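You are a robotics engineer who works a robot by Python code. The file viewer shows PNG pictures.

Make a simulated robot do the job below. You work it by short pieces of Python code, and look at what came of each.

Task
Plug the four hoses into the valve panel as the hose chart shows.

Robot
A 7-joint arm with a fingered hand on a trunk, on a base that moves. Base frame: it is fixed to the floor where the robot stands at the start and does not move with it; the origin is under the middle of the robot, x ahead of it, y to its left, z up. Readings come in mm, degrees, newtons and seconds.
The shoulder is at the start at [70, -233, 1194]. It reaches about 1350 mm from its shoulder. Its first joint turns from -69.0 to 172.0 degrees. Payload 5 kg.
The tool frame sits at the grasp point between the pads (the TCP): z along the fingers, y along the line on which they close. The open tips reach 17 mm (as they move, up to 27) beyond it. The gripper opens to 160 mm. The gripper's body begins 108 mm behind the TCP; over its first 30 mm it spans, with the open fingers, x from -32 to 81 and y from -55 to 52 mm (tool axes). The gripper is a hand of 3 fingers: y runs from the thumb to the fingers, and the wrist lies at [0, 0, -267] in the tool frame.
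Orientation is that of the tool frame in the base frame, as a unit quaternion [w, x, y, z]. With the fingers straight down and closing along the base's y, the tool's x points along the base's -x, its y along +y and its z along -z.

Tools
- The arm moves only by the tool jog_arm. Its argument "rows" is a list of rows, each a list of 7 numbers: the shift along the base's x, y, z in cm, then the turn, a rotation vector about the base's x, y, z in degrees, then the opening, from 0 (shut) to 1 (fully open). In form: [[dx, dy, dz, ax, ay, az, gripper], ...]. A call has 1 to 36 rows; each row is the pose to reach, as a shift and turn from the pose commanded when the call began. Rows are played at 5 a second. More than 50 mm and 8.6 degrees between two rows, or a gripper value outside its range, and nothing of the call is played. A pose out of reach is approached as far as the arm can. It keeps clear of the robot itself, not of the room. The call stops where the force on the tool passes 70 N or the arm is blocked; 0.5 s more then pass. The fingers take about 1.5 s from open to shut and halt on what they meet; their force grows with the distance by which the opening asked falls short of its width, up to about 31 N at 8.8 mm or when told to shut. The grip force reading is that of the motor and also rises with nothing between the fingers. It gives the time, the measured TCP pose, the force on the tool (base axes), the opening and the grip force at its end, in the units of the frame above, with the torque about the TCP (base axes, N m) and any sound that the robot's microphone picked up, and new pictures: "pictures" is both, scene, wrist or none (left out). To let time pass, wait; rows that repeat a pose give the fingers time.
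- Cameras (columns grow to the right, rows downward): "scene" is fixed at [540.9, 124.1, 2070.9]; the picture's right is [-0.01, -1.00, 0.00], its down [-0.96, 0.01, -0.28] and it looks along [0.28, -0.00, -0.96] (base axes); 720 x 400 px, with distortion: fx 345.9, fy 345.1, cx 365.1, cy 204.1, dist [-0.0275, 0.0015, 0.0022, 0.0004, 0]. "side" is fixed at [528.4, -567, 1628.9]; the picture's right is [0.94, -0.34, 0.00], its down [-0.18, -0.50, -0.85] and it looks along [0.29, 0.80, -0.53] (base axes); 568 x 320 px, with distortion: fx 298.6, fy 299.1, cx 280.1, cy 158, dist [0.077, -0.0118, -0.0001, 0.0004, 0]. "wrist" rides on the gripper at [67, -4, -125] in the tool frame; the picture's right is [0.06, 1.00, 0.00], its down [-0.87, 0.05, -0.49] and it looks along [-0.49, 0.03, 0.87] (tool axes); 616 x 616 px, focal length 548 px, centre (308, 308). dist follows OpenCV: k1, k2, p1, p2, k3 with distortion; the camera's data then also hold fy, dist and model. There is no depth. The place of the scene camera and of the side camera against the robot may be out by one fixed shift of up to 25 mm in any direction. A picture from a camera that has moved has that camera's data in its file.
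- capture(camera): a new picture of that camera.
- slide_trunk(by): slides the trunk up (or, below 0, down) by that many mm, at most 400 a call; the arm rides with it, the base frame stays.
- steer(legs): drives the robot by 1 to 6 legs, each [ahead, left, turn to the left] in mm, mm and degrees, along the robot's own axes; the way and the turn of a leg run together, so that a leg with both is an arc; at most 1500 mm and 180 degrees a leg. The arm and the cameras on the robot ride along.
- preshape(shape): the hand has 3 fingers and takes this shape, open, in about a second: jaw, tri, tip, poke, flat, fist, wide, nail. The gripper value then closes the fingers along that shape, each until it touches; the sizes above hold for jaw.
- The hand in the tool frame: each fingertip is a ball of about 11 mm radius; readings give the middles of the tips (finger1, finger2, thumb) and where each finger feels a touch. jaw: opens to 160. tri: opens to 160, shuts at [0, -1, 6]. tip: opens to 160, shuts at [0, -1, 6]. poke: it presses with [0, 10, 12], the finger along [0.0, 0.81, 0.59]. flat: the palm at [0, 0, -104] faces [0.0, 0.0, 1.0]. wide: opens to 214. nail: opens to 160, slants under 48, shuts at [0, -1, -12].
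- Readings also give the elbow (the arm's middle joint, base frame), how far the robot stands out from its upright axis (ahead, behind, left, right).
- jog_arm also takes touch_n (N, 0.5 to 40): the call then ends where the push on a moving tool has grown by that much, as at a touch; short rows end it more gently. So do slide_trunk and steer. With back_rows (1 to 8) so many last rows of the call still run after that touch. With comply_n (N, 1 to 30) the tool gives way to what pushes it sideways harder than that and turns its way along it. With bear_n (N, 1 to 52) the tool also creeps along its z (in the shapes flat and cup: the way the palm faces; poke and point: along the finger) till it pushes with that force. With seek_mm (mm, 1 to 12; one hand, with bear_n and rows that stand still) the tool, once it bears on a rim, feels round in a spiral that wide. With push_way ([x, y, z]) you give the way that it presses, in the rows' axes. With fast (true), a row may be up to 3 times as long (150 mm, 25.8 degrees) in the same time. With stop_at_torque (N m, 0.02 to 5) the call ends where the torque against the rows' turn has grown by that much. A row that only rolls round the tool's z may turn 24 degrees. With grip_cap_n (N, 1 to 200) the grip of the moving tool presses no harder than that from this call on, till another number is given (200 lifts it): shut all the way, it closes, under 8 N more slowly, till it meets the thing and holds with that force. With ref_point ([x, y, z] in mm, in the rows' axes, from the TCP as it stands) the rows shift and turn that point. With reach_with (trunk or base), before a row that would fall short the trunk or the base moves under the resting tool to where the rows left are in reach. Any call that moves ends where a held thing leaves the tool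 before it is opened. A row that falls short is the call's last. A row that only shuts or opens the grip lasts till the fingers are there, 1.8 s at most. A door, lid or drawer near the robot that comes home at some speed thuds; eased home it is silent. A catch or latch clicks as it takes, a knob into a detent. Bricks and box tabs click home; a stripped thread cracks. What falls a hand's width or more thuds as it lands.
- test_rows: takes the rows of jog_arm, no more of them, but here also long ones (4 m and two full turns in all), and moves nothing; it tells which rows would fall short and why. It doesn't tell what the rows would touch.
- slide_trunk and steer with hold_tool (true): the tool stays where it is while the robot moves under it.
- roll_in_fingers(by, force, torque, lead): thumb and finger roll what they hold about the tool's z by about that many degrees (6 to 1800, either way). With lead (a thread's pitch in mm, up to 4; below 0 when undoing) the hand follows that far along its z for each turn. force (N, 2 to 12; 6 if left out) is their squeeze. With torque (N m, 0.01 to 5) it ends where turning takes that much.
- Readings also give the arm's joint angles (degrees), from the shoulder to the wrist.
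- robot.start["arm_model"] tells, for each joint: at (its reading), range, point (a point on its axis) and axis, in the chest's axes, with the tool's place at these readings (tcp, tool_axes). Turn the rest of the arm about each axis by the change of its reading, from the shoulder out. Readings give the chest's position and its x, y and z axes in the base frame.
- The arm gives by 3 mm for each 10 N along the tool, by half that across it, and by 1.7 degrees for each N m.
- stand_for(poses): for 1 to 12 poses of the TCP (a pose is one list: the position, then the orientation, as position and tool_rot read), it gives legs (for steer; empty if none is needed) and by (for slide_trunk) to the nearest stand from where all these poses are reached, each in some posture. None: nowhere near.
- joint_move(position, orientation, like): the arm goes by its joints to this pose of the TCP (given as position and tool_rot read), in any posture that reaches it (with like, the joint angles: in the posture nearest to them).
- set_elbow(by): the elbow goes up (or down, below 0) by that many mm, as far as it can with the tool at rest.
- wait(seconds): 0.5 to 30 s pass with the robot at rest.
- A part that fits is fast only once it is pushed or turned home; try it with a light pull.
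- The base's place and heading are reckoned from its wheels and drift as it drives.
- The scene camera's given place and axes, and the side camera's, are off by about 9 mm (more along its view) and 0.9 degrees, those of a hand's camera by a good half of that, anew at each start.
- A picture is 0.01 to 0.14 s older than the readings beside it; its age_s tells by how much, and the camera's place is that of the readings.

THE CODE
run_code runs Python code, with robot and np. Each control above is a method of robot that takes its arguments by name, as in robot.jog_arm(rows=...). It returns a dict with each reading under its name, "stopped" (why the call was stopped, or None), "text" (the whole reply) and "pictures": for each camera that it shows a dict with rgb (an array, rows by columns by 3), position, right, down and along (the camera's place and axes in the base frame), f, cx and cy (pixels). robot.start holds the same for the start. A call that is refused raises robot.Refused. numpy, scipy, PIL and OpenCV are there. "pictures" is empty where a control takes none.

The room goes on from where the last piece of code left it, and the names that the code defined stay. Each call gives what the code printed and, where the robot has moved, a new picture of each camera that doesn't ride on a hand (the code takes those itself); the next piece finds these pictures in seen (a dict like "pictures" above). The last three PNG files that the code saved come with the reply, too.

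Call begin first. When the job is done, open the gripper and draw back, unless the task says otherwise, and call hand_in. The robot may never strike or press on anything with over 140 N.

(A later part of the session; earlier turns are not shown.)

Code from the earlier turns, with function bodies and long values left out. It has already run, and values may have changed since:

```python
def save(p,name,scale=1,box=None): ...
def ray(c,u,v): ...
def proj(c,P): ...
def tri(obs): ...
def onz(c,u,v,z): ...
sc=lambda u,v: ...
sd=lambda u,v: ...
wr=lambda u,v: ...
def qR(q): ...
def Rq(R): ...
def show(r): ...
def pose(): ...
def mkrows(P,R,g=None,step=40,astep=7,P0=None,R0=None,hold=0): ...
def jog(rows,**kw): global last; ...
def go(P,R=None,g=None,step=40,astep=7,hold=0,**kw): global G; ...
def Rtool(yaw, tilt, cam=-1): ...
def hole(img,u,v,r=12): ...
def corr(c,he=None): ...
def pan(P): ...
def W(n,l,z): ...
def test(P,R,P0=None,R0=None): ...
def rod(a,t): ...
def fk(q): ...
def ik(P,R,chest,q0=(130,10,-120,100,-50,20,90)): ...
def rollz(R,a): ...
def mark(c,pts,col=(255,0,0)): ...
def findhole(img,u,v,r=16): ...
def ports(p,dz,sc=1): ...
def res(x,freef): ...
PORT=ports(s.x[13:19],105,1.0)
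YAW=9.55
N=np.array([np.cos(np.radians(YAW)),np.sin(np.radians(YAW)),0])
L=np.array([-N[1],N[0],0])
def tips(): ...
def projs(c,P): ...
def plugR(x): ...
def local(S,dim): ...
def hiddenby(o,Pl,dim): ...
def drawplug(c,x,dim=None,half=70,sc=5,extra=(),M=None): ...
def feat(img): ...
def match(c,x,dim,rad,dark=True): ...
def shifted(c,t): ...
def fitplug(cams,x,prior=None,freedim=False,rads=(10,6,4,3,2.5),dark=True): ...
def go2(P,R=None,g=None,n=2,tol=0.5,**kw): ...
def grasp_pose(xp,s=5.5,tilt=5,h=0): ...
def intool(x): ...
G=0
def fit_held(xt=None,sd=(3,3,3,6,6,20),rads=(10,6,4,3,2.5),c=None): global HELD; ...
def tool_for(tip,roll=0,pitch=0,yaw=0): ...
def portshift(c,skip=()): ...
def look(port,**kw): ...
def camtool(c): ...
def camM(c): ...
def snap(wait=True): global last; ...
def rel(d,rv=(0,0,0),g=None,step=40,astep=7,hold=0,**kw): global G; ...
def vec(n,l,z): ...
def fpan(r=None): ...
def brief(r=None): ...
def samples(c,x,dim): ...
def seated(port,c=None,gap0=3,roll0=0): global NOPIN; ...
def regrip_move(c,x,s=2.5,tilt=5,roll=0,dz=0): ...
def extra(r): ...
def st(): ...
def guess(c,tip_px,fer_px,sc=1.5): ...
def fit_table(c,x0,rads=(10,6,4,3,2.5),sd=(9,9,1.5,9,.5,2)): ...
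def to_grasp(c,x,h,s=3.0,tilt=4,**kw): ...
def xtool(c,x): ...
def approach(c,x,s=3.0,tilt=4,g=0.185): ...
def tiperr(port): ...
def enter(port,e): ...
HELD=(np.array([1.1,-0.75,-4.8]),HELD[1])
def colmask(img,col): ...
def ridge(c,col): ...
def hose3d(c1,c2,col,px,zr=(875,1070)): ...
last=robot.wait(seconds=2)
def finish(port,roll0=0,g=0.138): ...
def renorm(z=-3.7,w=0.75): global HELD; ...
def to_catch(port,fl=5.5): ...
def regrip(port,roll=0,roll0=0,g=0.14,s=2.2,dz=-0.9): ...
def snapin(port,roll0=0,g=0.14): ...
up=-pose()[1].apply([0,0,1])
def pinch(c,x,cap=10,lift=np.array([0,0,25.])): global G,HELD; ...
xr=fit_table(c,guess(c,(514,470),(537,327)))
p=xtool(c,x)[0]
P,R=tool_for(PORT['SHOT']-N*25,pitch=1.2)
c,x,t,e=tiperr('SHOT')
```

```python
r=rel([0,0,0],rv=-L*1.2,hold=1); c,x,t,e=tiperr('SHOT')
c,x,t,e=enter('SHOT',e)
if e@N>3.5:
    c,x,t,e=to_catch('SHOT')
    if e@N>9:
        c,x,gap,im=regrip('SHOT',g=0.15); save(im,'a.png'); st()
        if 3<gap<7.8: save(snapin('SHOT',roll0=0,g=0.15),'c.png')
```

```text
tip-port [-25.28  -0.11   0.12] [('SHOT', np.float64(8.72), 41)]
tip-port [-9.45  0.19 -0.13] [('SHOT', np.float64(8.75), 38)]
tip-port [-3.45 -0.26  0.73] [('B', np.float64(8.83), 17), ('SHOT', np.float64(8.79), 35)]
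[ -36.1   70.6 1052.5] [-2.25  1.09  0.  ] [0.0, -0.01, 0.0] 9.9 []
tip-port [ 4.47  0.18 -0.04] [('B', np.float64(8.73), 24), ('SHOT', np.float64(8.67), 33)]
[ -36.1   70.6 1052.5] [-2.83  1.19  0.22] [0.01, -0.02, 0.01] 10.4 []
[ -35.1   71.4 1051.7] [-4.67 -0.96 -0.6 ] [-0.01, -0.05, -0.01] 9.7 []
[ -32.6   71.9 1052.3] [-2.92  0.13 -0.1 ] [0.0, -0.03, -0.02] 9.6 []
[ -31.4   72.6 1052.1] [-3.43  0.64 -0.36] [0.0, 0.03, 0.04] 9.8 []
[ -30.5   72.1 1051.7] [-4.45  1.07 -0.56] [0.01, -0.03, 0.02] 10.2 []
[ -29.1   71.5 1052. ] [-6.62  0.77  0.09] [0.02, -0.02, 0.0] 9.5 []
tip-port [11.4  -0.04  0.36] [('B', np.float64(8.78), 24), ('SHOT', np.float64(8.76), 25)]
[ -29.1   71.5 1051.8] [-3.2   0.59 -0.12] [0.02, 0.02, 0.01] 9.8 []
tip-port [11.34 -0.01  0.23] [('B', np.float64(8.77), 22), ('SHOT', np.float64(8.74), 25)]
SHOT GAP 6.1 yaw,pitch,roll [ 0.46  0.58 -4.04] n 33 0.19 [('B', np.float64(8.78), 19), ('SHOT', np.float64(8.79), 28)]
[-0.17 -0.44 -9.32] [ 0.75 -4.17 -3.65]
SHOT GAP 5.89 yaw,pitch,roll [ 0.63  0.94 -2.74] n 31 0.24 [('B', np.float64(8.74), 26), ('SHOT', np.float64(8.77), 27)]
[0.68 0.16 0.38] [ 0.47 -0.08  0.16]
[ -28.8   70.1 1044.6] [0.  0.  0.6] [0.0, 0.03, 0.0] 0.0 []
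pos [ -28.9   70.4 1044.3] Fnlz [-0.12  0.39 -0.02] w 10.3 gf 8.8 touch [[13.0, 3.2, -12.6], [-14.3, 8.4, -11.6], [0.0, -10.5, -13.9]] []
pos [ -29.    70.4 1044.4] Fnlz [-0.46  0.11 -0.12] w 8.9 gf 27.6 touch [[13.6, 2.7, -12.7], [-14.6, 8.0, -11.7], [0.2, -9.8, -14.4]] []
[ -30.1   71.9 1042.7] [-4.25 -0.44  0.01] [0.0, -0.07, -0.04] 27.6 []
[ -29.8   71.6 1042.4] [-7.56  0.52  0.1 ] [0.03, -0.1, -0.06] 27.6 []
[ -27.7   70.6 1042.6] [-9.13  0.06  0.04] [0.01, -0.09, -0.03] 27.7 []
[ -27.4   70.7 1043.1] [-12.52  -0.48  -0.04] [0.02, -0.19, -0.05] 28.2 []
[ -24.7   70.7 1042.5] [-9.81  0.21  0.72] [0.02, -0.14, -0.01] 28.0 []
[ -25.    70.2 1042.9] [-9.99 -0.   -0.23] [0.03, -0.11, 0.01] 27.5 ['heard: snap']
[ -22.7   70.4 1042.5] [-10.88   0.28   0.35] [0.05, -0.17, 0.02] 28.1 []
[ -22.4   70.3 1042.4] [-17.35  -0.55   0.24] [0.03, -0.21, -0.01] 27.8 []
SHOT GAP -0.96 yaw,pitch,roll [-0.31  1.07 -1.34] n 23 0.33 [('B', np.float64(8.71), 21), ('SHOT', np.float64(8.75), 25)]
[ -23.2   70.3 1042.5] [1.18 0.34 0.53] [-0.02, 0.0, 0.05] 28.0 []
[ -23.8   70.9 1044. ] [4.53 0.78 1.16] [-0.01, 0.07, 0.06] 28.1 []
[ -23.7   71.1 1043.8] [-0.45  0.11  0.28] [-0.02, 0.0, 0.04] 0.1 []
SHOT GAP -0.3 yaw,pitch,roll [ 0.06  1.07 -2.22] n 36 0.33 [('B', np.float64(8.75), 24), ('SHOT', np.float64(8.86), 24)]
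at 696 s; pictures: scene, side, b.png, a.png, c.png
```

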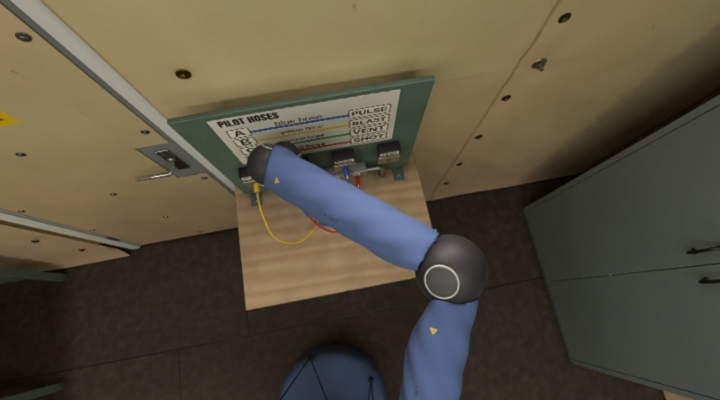

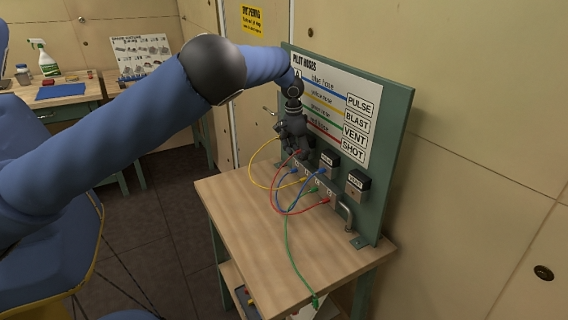

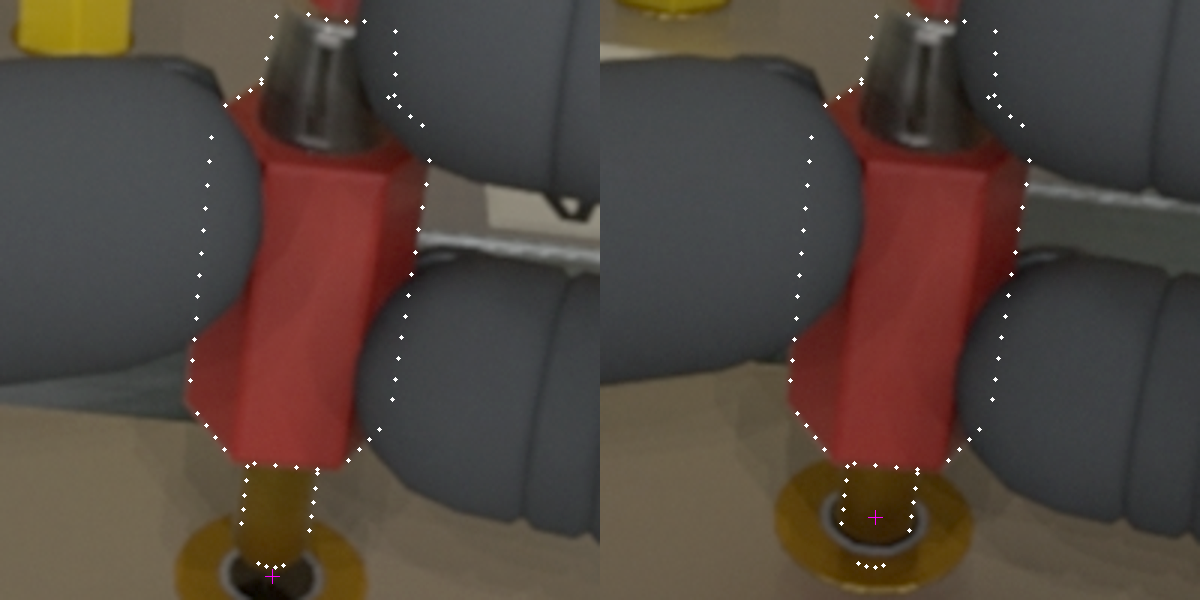

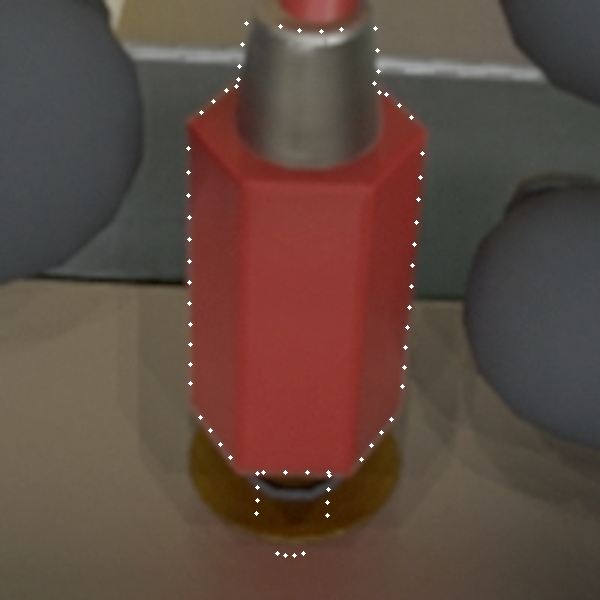

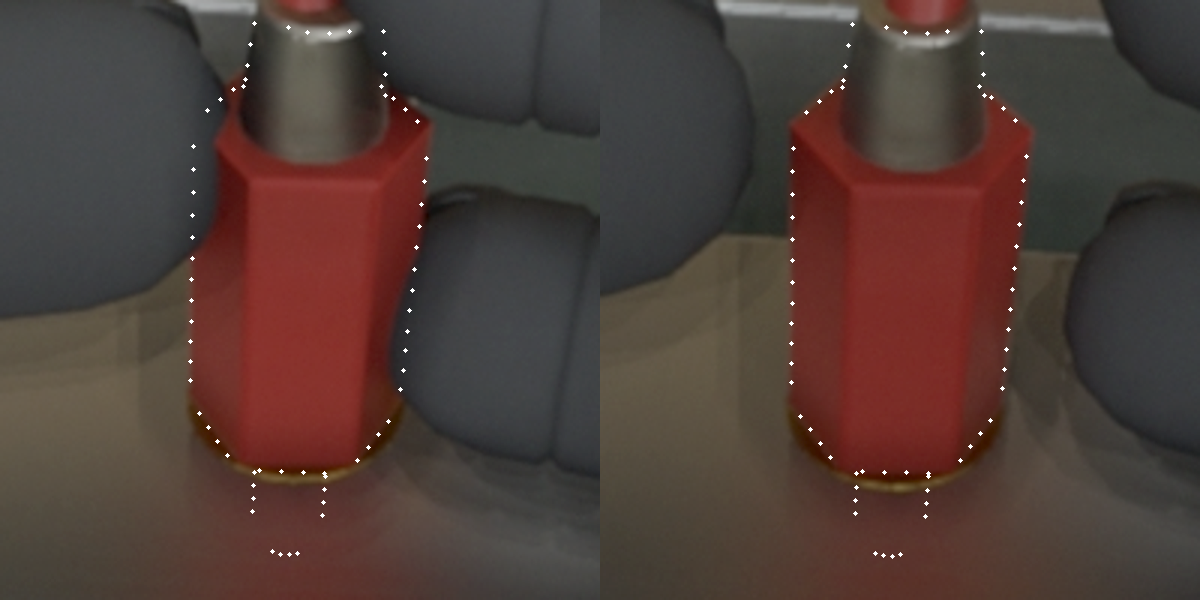

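```python
r=rel(vec(-8,0,35),step=8,touch_n=5); st()
r=go(W(-120,60,1130),Rtool(YAW,4))
r=go(W(-220,-200,1110),Rtool(-40,0),g=0.6)
r=go(W(-230,-275,1010),Rtool(-75,0)); ca=snap(); print(last['joint angles'])
r=go(W(-160,-280,1010),Rtool(-75,0)); cb=snap()
r=go(W(-250,-330,1000),Rtool(-10,0)); cd=snap()
save(ca,'a.png',1.5); save(cb,'b.png',1.5); save(cd,'c.png',1.5)
```

```text
[ -33.    71.1 1077.4] [-0.36  0.26 -0.4 ] [0.02, -0.01, 0.01] 0.1 []
[134.6, 46.1, -132.4, 109.9, -72.8, 24.3, 131.2]
  off by [ 2.14 -1.94 -1.3 ] 0.4 deg
at 707 s; pictures: scene, side, a.png, b.png, c.png
```

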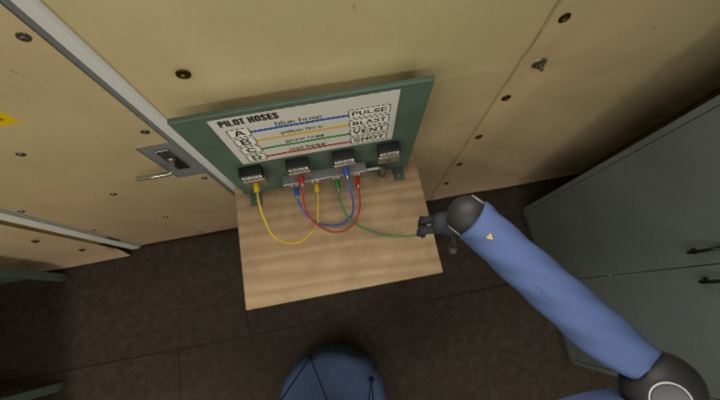

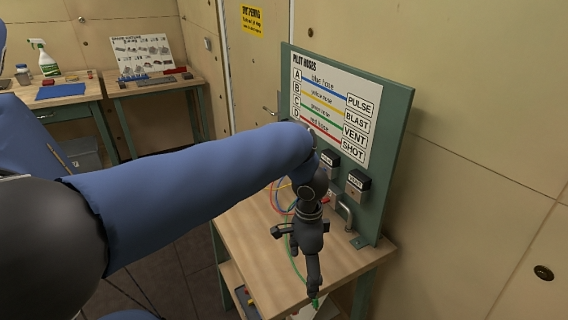

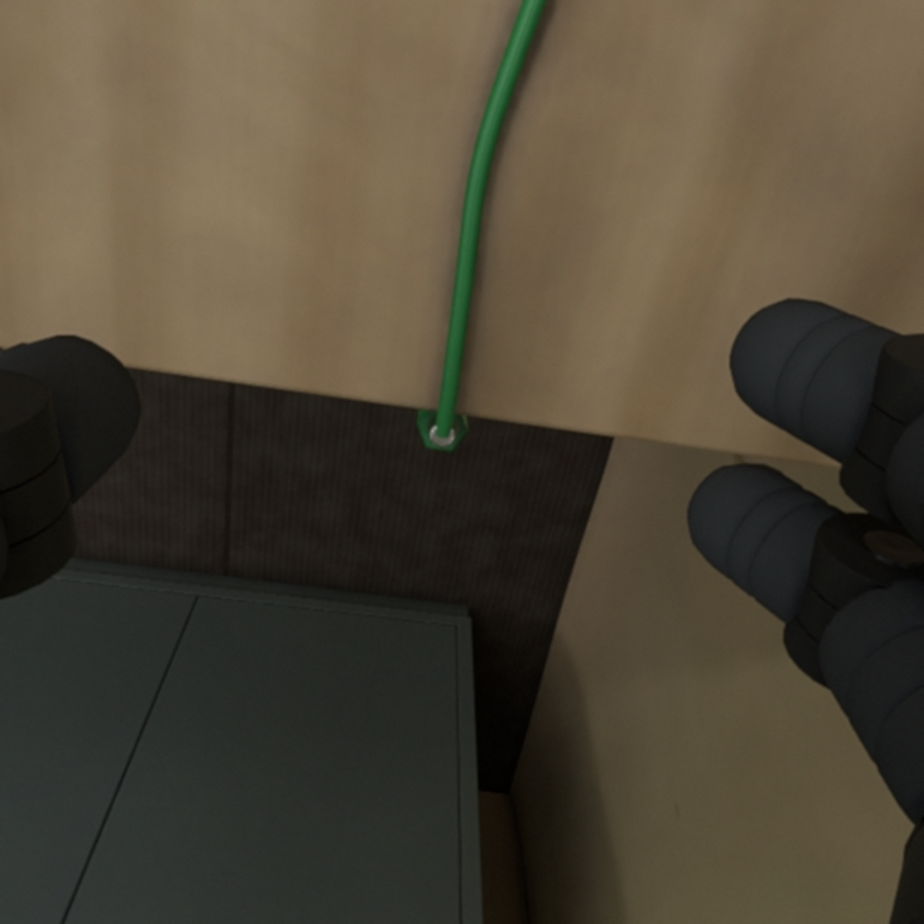

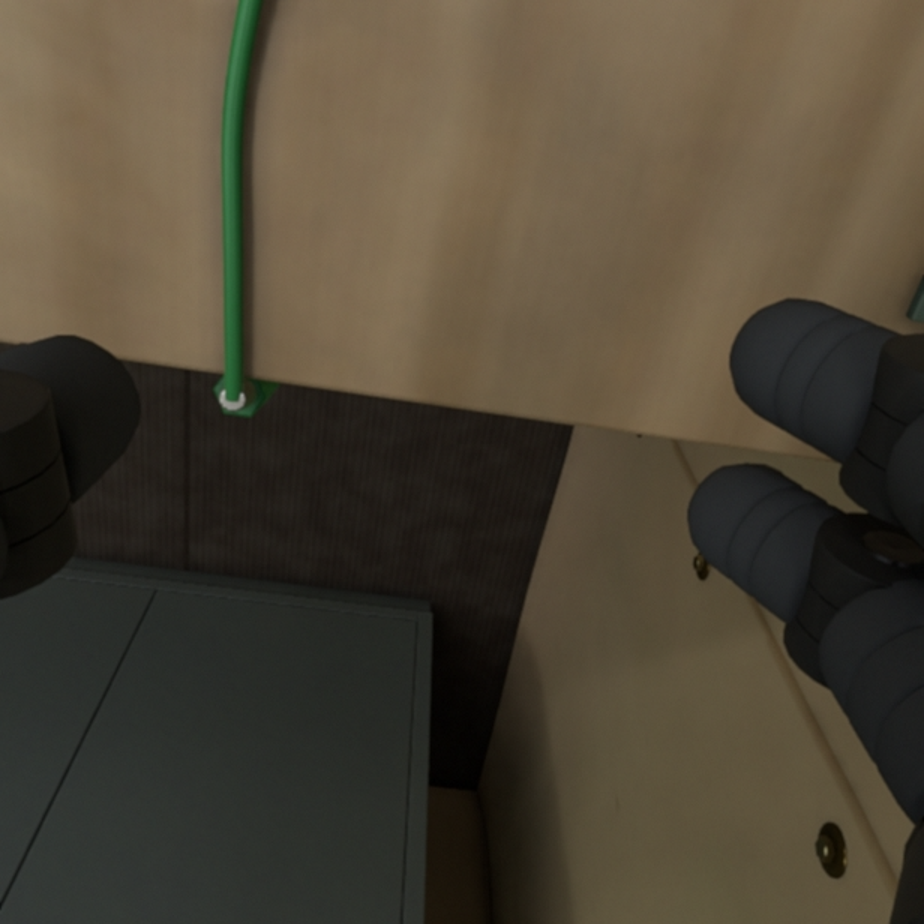

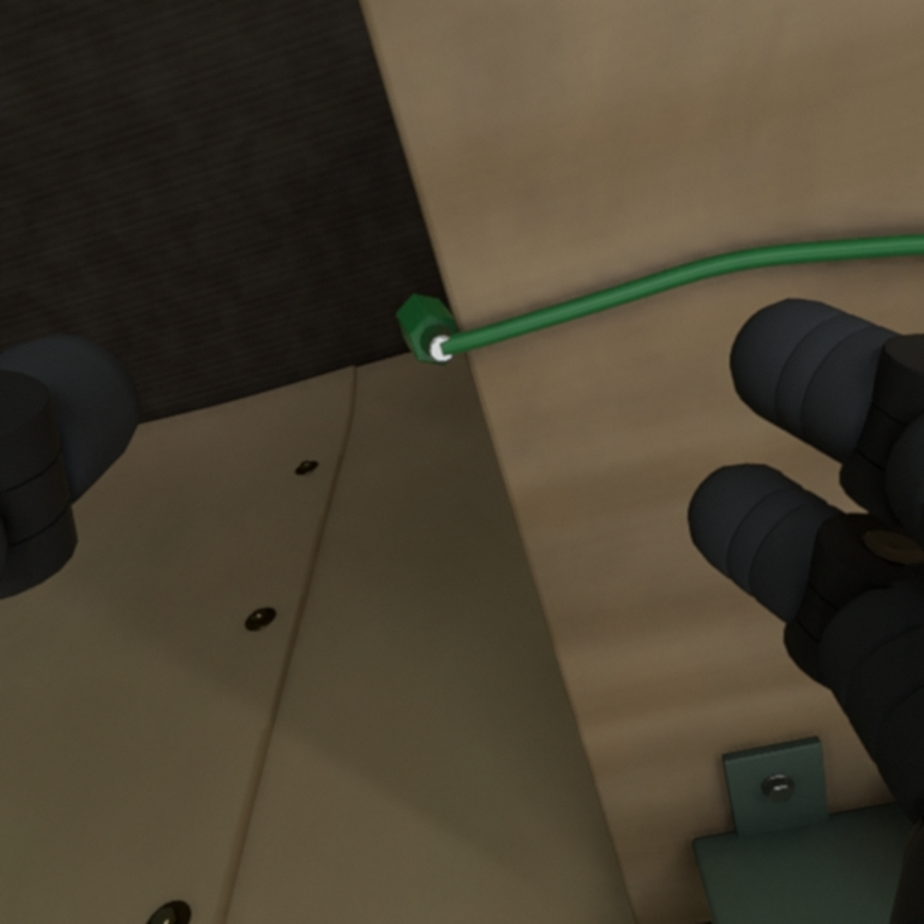

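```python
Hg=hose3d(ca,cb,'green',[np.array(p)/1.5 for p in [(447,400),(456,350),(463,290),(472,220),(485,150),(505,80)]],zr=(870,930))
end,e_=tri([(corr(ca),442/1.5,435/1.5),(corr(cb),233/1.5,399/1.5),(corr(cd),441/1.5,348/1.5)]); print(pan(end),e_)
cc=corr(ca); Hg=np.array([onz(cc,u/1.5,v/1.5,883.5) for u,v in [(447,400),(456,350),(463,290),(472,220),(485,150)]])
for p in Hg: print(pan(p),np.linalg.norm(p-end))
dh=Hg[0]-Hg[3]; yw=np.degrees(np.arctan2(dh[1],dh[0])); print(yw)
Pm=Hg[2]*.7+Hg[3]*.3
R=Rtool(yw,0); Ph=np.array([Pm[0],Pm[1],880.0])-R.apply([0,-1,0])
r=go(Ph+[0,0,70],R,g=0.14)
r=go(Ph+[0,0,12],R,step=10,hold=1); c=snap(); save(mark(c,Hg),'a.png')
print(test(W(-305,-265,880),Rtool(-95,4)),last['joint angles'])
```

```text
[-219.57 -326.68  887.06] span 13.0
[-220.11 -309.65  887.  ] span 12.5
[-220.86 -290.28  887.16] span 12.2
[-221.86 -269.39  887.19] span 11.8
[-221.59 -250.42  886.58] span 12.5
[-219.14 -232.04  887.34] span 12.5
[-219.49 -340.91  885.23] [0.42 0.21 0.28]
[-219.32 -328.81  883.5 ] 12.225781087385599
[-219.26 -311.14  883.5 ] 29.820800513197533
[-220.34 -291.57  883.5 ] 49.37508080100224
[-221.25 -270.47  883.5 ] 70.4796489890305
[-220.99 -250.88  883.5 ] 90.05717958899807
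-78.55509535993774
every row is in reach
 [122.7, 47.6, -130.3, 108.7, -69.5, 15.2, 134.3]
at 712 s; pictures: scene, side, a.png
```

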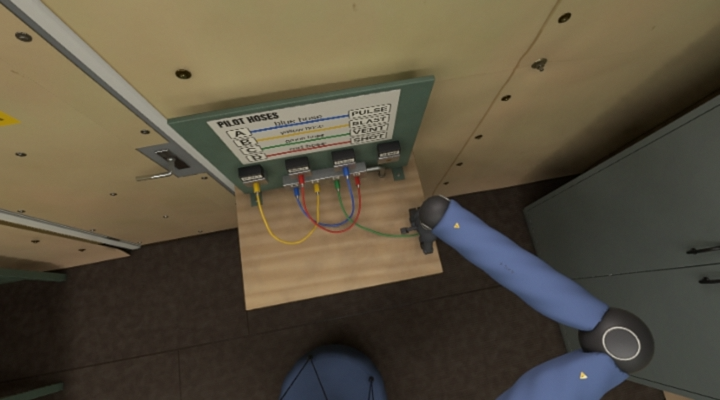

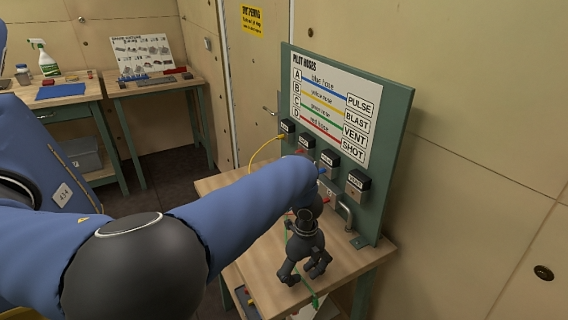

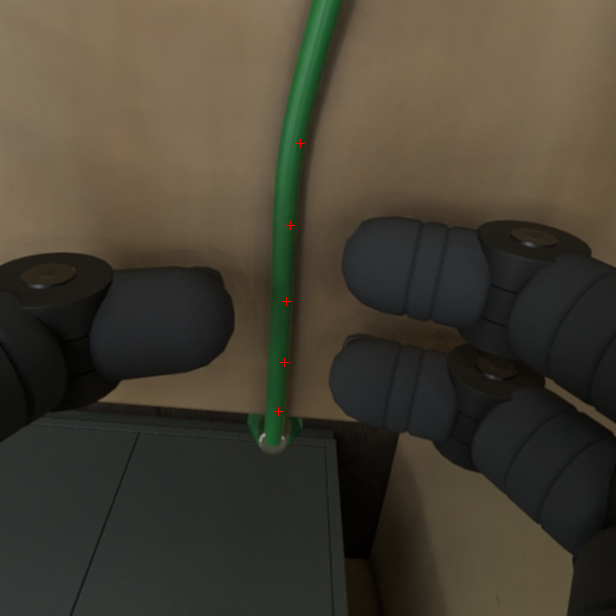

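```python
r=rel([0,0,-16],step=1.2,touch_n=2.2); st()
G=0; jog([[0,0,0,0,0,0,0]]*4,grip_cap_n=5,bear_n=2); brief()
r=rel([0,0,0],g=0,hold=2,grip_cap_n=8)
r=rel([0,0,15],step=5); c=snap(); im0=c['rgb']; brief()
r=rel([0,0,55],step=6); last=robot.wait(seconds=1.5); c=snap(); brief()
save(np.hstack([im0,c['rgb']]),'a.png')
```

```text
STOPPED: stopped in row 14: the force on the tool changed by as much as was asked; the commanded pose now lies on the row's line, as far along as the tool got
[-220.4 -285.2  878.4] [-0.26 -0.36  1.5 ] [0.04, -0.04, 0.0] 0.0 ["stopped in row 14: the force on the tool changed by as much as was asked; the commanded pose now lies on the row's line, as far along as the tool got"]
pos [-220.3 -285.1  879.4] Fnlz [ 0.74 -0.17  2.9 ] w 0.0 gf 4.6 touch [[15.2, 8.2, -0.5], None, None] []
pos [-220.7 -284.8  893.9] Fnlz [-0.1  -0.11 -0.34] w 0.0 gf 8.2 touch None []
pos [-220.4 -285.4  948.8] Fnlz [ 0.29  0.74 -0.51] w 0.0 gf 8.4 touch None []
at 724 s; pictures: scene, side, a.png
```

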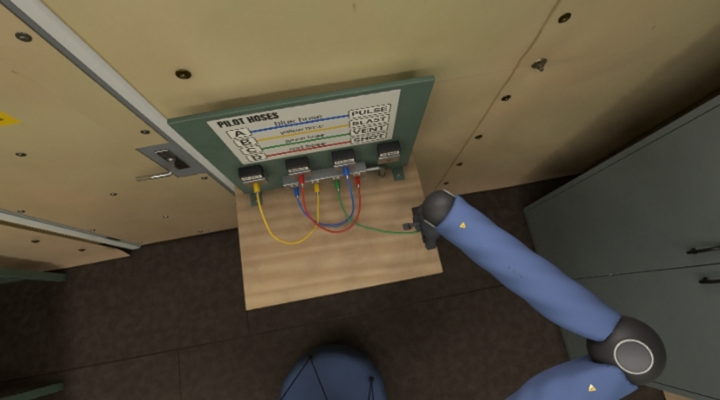

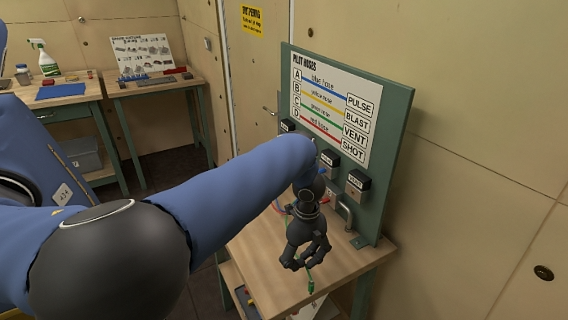

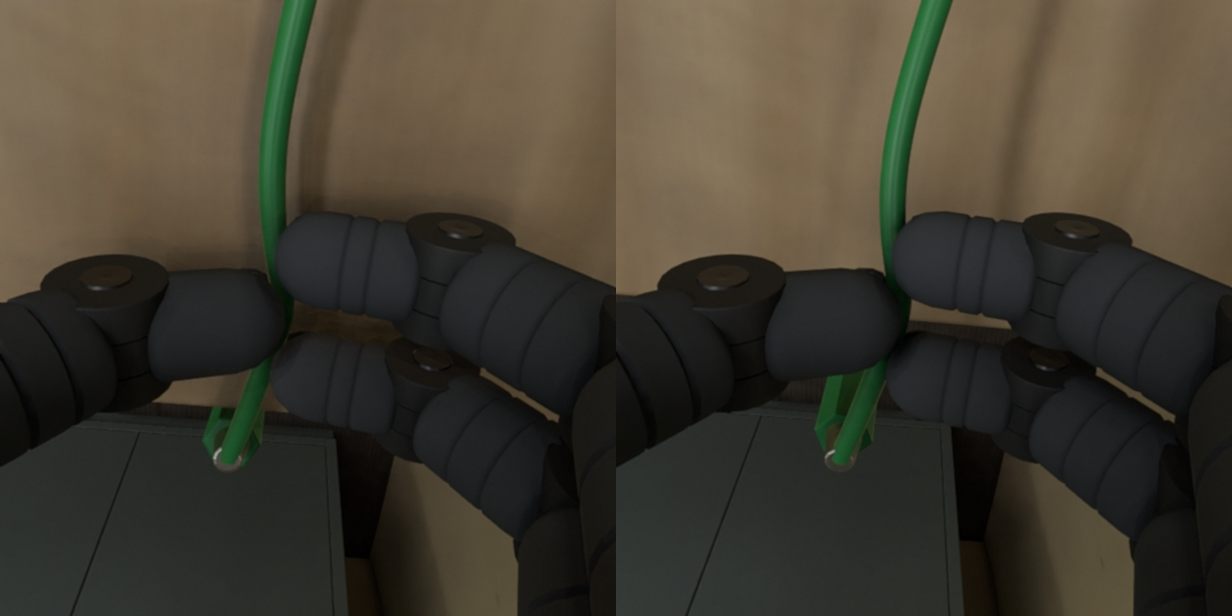

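```python
R=Rtool(-88,0)
r=go(W(-272,-264,948),R,step=5,astep=2); last=robot.wait(seconds=2); c=snap(); im0=c['rgb']; brief()
r=go(W(-272,-260,930),R,step=3)
r=go(W(-266,-241,908),R,step=3); c=snap(); im1=c['rgb']; brief()
r=go(W(-260,-228,883),R,step=3); c=snap(); im2=c['rgb']; brief()
save(np.hstack([im0,im1,im2]),'a.png')
```

```text
pos [-270.6 -262.9  947.6] Fnlz [ 0.77  0.71 -0.54] w 0.0 gf 8.4 touch None []
pos [-265.9 -241.8  907.1] Fnlz [-0.45  0.61 -0.51] w 0.0 gf 7.3 touch None []
  off by [-1.57  2.13  1.6 ] 0.5 deg
pos [-261.4 -226.   884.7] Fnlz [-0.07  0.04 -0.07] w 0.0 gf 8.6 touch None []
at 736 s; pictures: scene, side, a.png
```

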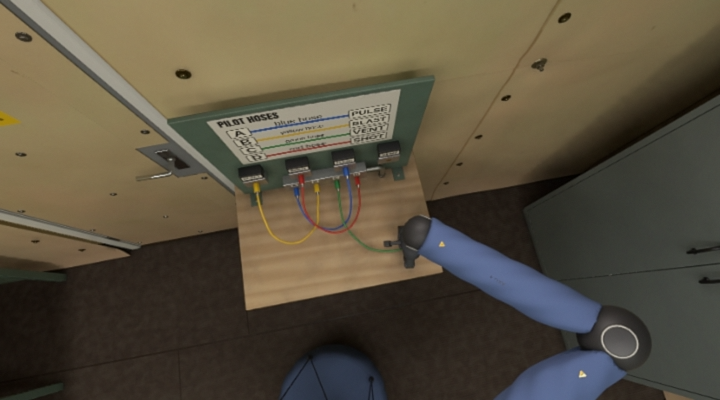

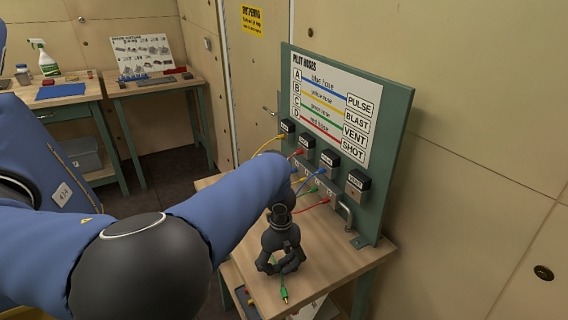

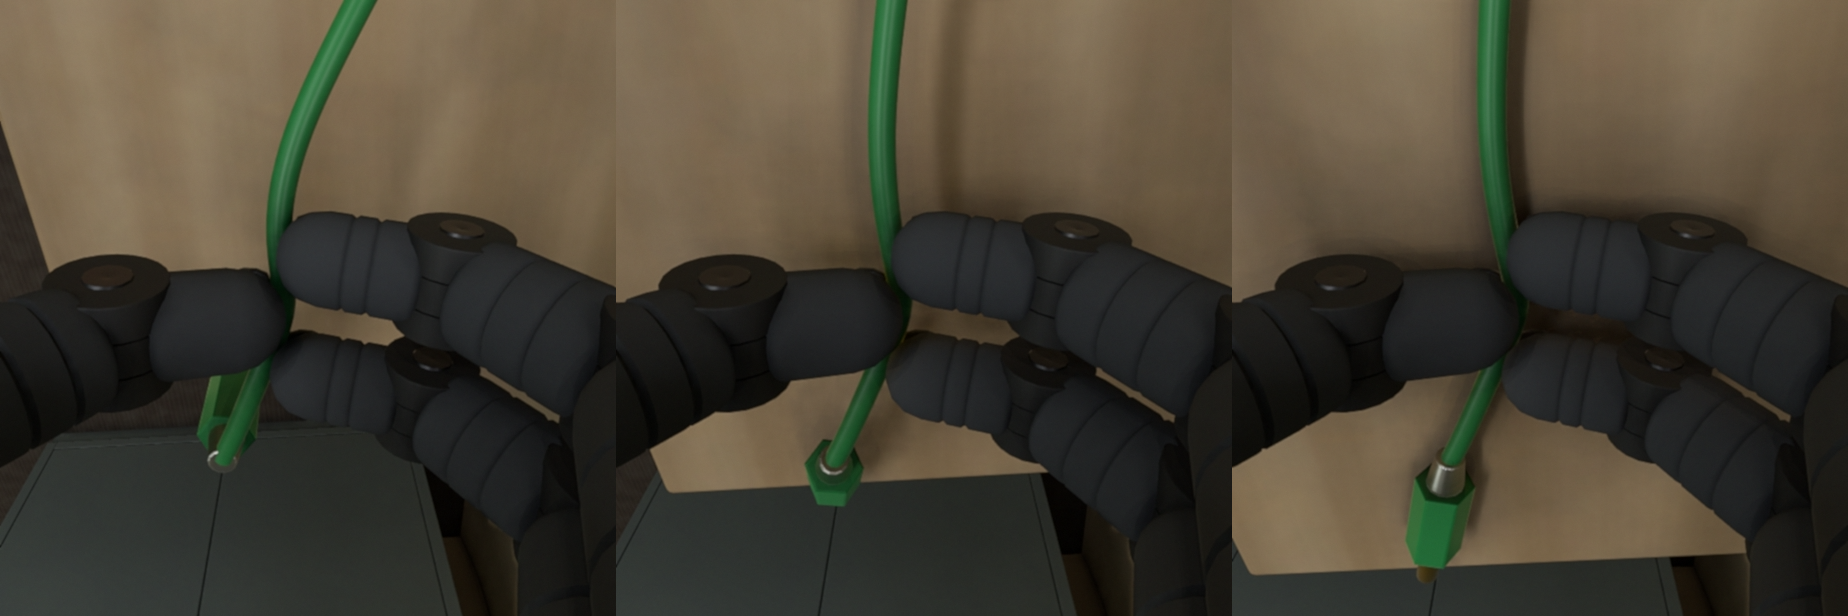

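```python
r=rel([0,0,-3],step=1.5,touch_n=2.5)
r=rel([0,0,0],g=0.185,hold=3)
r=rel([0,0,70],step=10); r=rel(vec(-10,-20,0),g=0.45,hold=2); c=snap(); save(c,'a.png',1.5)
```

```text
at 742 s; pictures: scene, side, a.png
```

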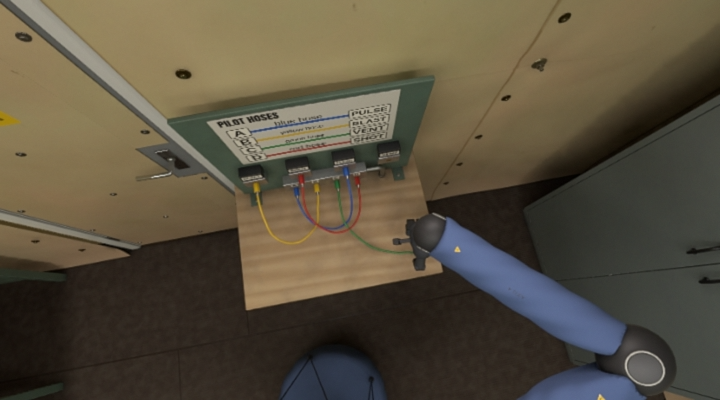

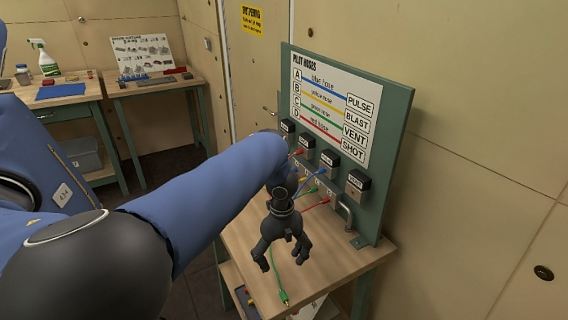

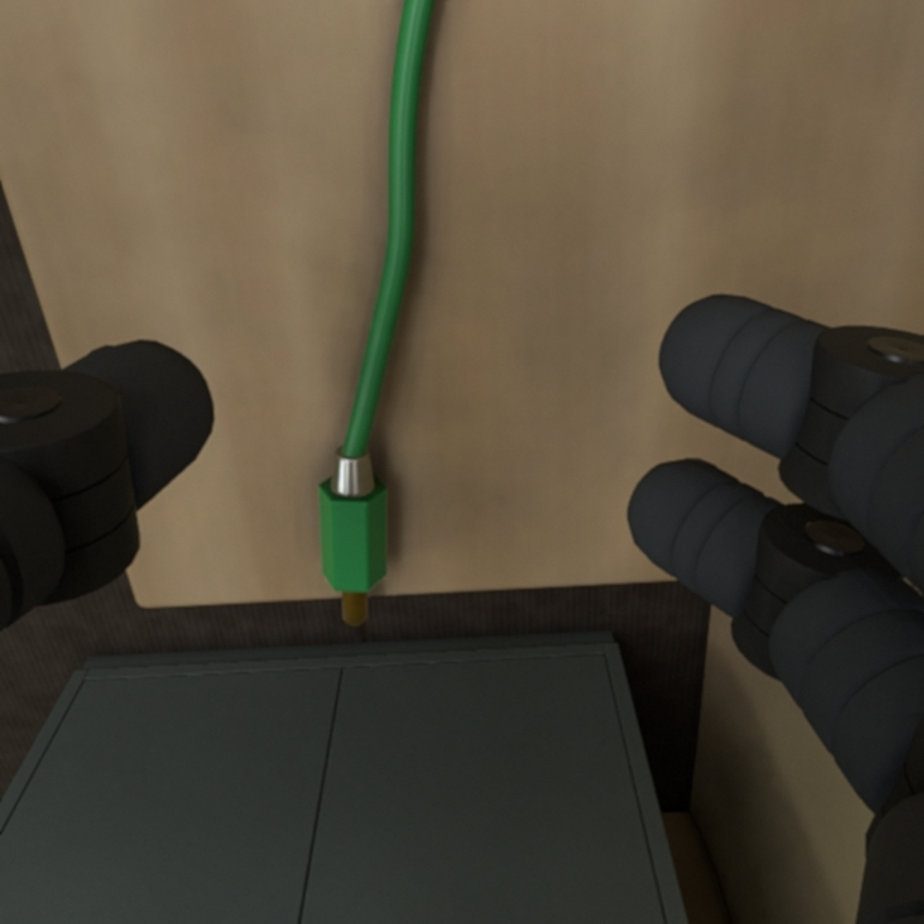

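```python
xg=fit_table(c,guess(c,(355,622),(355,454)))
r=rel([0,0,0],g=0.185,hold=4); c=snap()
c,x=approach(c,xg,s=2.8); print(last['joint angles'])
save(c,'a.png',1.0)
p=xtool(c,x)[0]
if 1.5<p[0]<5 and abs(p[1]+1.3)<2 and p[2]<-5:
    c,x=pinch(c,x,lift=vec(6,8,25)); save(drawplug(corr(c),x,half=100,sc=4),'b.png')
```

```text
table plug [-294.72 -292.8   886.89] yaw -86.7 [0.1  0.17] n 59 0.23
table plug [-294.28 -292.09  887.72] yaw -86.9 [0.   0.15] n 58 0.26
table plug [-295.76 -292.77  886.99] yaw -86.5 [0.35 0.27] n 49 0.24
STOPPED: stopped in row 6: the force on the tool changed by as much as was asked; the commanded pose now lies on the row's line, as far along as the tool got
[[20.4, 18.7, -1.5], None, None] [1.04 0.13 2.  ]
table plug [-293.82 -292.59  887.16] yaw -86.3 [ 0.28 -0.14] n 49 0.21
in tool [ 2.91 -2.25 -6.94] [-1.    0.01  0.06]
[123.8, 52.7, -130.5, 118.3, -73.1, 9.2, 146.4]
pos [-292.6 -295.6  879.8] Fnlz [-0.12 -0.11  3.04] w 9.2 gf 4.9 touch [[14.5, 6.8, -7.1], [-13.7, 6.1, -6.2], [-1.2, -10.1, -8.4]] []
pos [-287.4 -286.8  902.2] Fnlz [ 0.   -0.05  0.07] w 4.7 gf 10.0 touch [[11.0, 4.3, -5.9], [-10.9, 5.2, -3.7], [-3.2, -8.2, -5.1]] []
plug pan [-286.8  -285.04  908.26] yaw -102.4 pitch 3.1 roll -6.0 | tool [ 2.35 -1.   -4.37] [-0.99 -0.11  0.01] | n 22 0.24 [0.15 1.   1.46 0.35 1.45 4.54]
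at 757 s; pictures: scene, side, a.png, b.png
```

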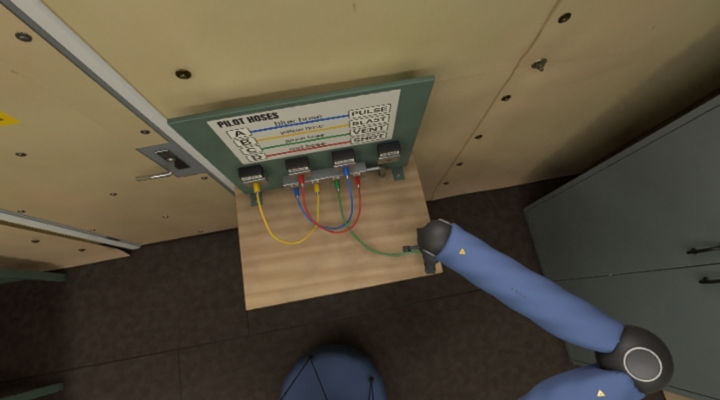

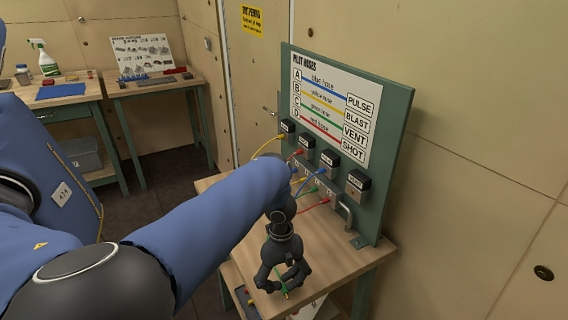

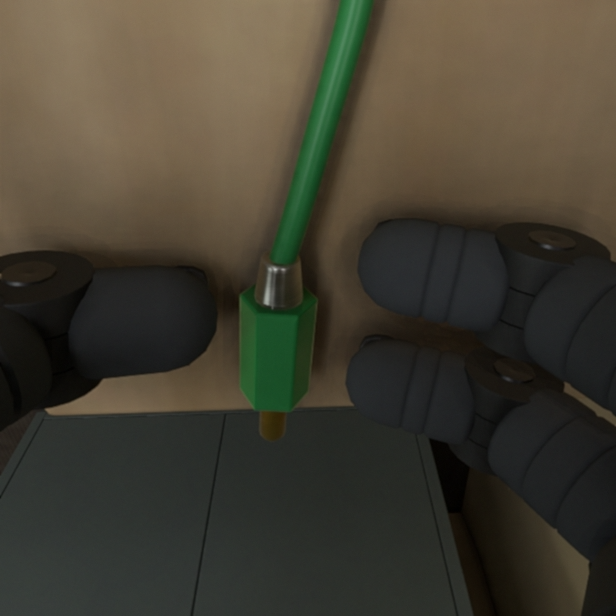

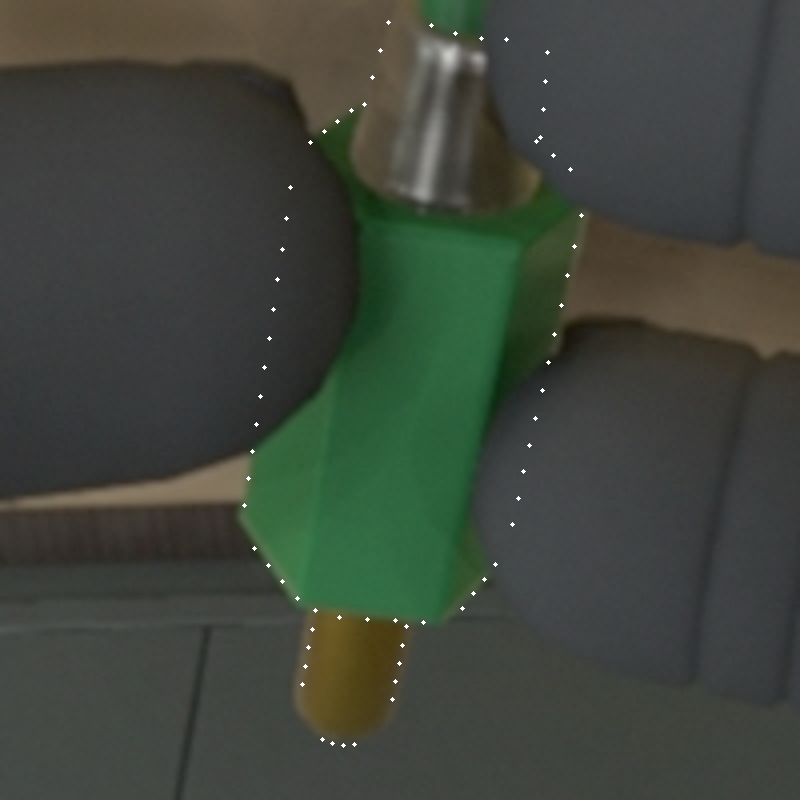

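```python
r=go(W(-240,-265,970),Rtool(-65,3),step=12,astep=4); brief()
r=go(W(-190,-235,1020),Rtool(-30,3),step=12,astep=4); brief()
c,x=fit_held(); renorm(); im0=drawplug(corr(c),x,half=100,sc=3)
r=go(W(-130,-215,1050),Rtool(5,3),step=12,astep=4); brief()
c,x=fit_held(); renorm()
P,R=tool_for(PORT['VENT']-N*25,pitch=1.2); r=go(P,R,step=10,astep=3,hold=1,touch_n=4); brief(); print(last['joint angles'])
c,x,t,e=tiperr('VENT'); save(mark(c,PORT.values()),'a.png',1.5); save(np.hstack([im0,drawplug(corr(c),x,half=100,sc=3)]),'b.png')
```

```text
pos [-240.8 -264.5  972.1] Fnlz [-0.13 -0.18  0.6 ] w 4.7 gf 10.3 touch [[11.2, 4.6, -5.3], [-10.4, 5.2, -4.2], [-2.7, -7.5, -4.7]] []
  off by [ 0.23 -3.08  0.1 ] 0.2 deg
pos [-190.3 -238.1 1020.1] Fnlz [ 0.38 -0.77 -1.  ] w 4.7 gf 9.7 touch [[11.1, 3.7, -5.4], [-10.4, 5.7, -4.0], [-2.6, -8.5, -5.3]] []
plug pan [-191.12 -236.98 1022.8 ] yaw -45.8 pitch 2.3 roll -2.7 | tool [ 1.37 -0.96 -2.67] [-0.99 -0.11  0.01] | n 35 0.21 [0.51 0.31 0.91 0.28 0.65 3.14]
HELD [ 1.79 -0.96 -3.44] [-0.99 -0.11  0.01]
pos [-129.3 -213.6 1049. ] Fnlz [ 0.61 -0.61 -0.9 ] w 4.7 gf 10.3 touch [[11.8, 4.2, -6.5], [-11.2, 4.7, -4.5], [-3.7, -8.2, -4.9]] []
plug pan [-131.85 -214.44 1052.6 ] yaw -11.1 pitch 2.8 roll -3.0 | tool [ 1.71 -0.96 -3.29] [-0.99 -0.11  0.  ] | n 28 0.24 [0.67 0.17 1.03 0.29 0.89 3.71]
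HELD [ 1.88 -0.96 -3.6 ] [-0.99 -0.11  0.  ]
pos [ -66.6 -209.1 1054.7] Fnlz [-0.69  0.12 -0.7 ] w 4.6 gf 9.8 touch [[10.8, 4.3, -5.7], [-9.9, 5.0, -4.1], [-3.9, -7.9, -5.3]] []
[128.9, 28.6, -131.4, 87.8, -70.1, 32.7, 36.9]
tip-port [-23.91   0.51   1.33] [('VENT', np.float64(8.7), 40)]
at 768 s; pictures: scene, side, a.png, b.png
```

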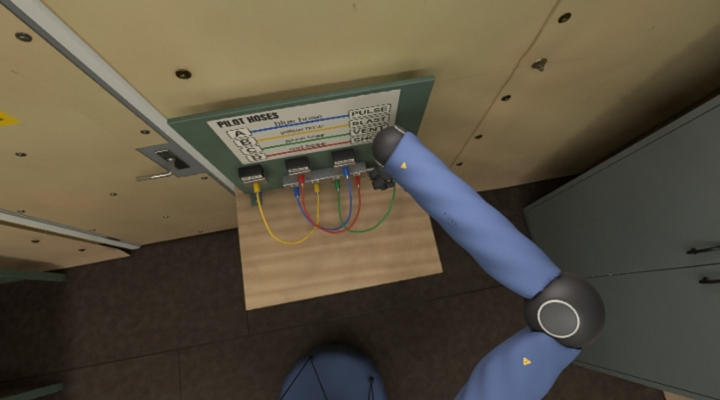

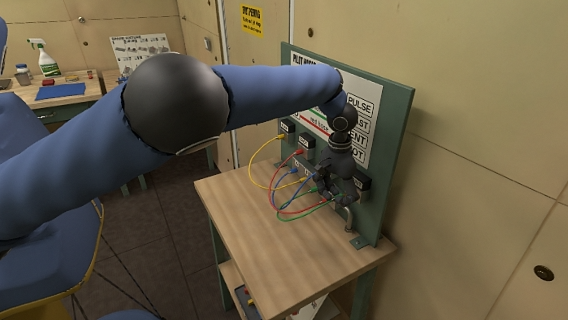

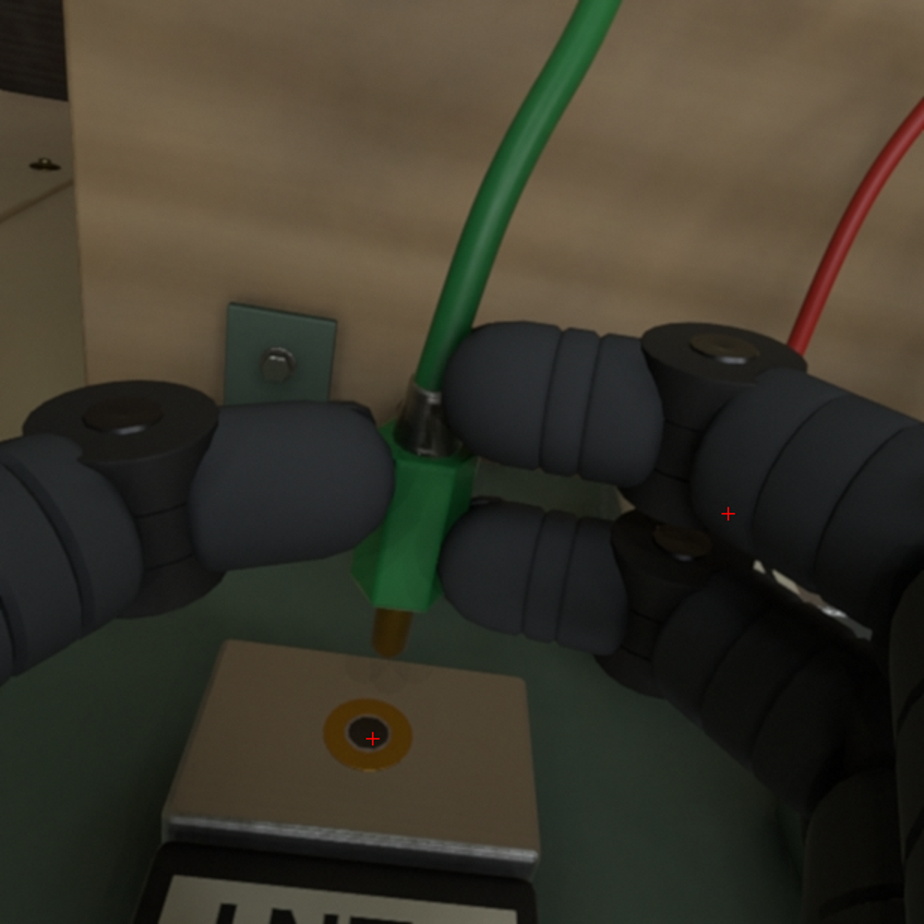

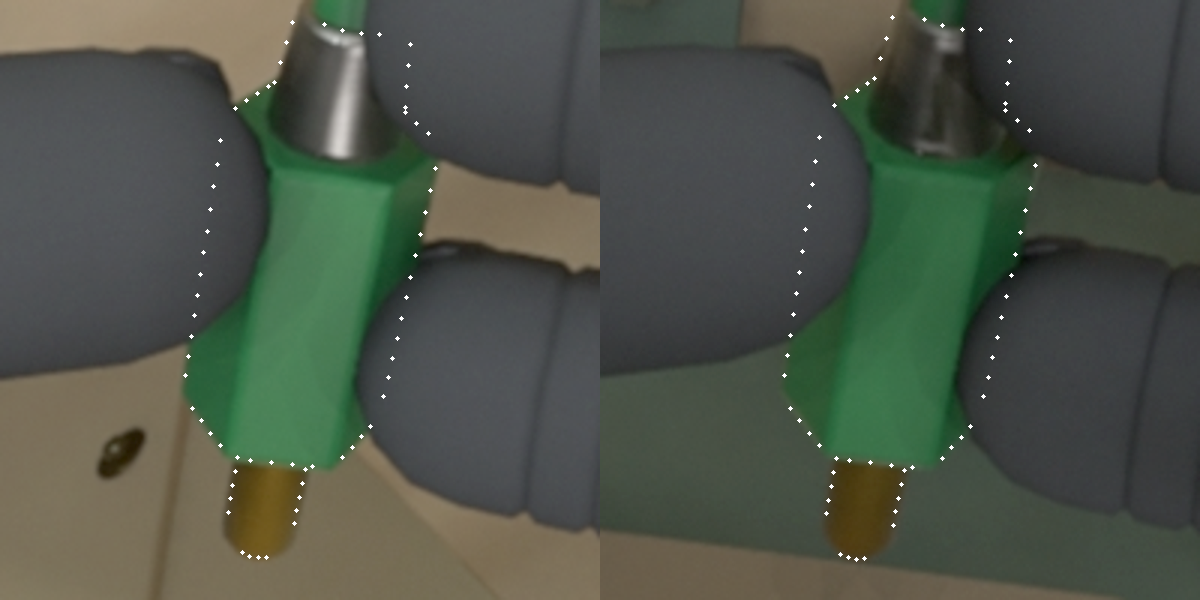

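```python
c,x,t,e=enter('VENT',e)
if e@N>3.5:
    c,x,t,e=to_catch('VENT')
    if e@N>9:
        c,x,gap,im=regrip('VENT',g=0.155); save(im,'a.png'); st()
        if 3<gap<7.8: save(snapin('VENT',roll0=0,g=0.15),'c.png')
```

```text
tip-port [-9.58 -0.5   0.63] [('VENT', np.float64(8.76), 38)]
tip-port [-1.97 -0.24 -1.78] [('VENT', np.float64(8.7), 36)]
STOPPED: stopped in row 7: the force on the tool changed by as much as was asked; the commanded pose now lies on the row's line, as far along as the tool got
[ -40.9 -208.1 1053.7] [-1.84 -0.1  -1.1 ] [0.02, -0.01, -0.03] 10.1 ["stopped in row 7: the force on the tool changed by as much as was asked; the commanded pose now lies on the row's line, as far along as the tool got"]
tip-port [2.1  0.37 0.69] [('VENT', np.float64(8.71), 36)]
[ -40.9 -208.1 1053.8] [-1.59 -0.07 -0.49] [-0.02, -0.02, 0.0] 9.6 []
at 775 s; pictures: scene, side, b.png
```

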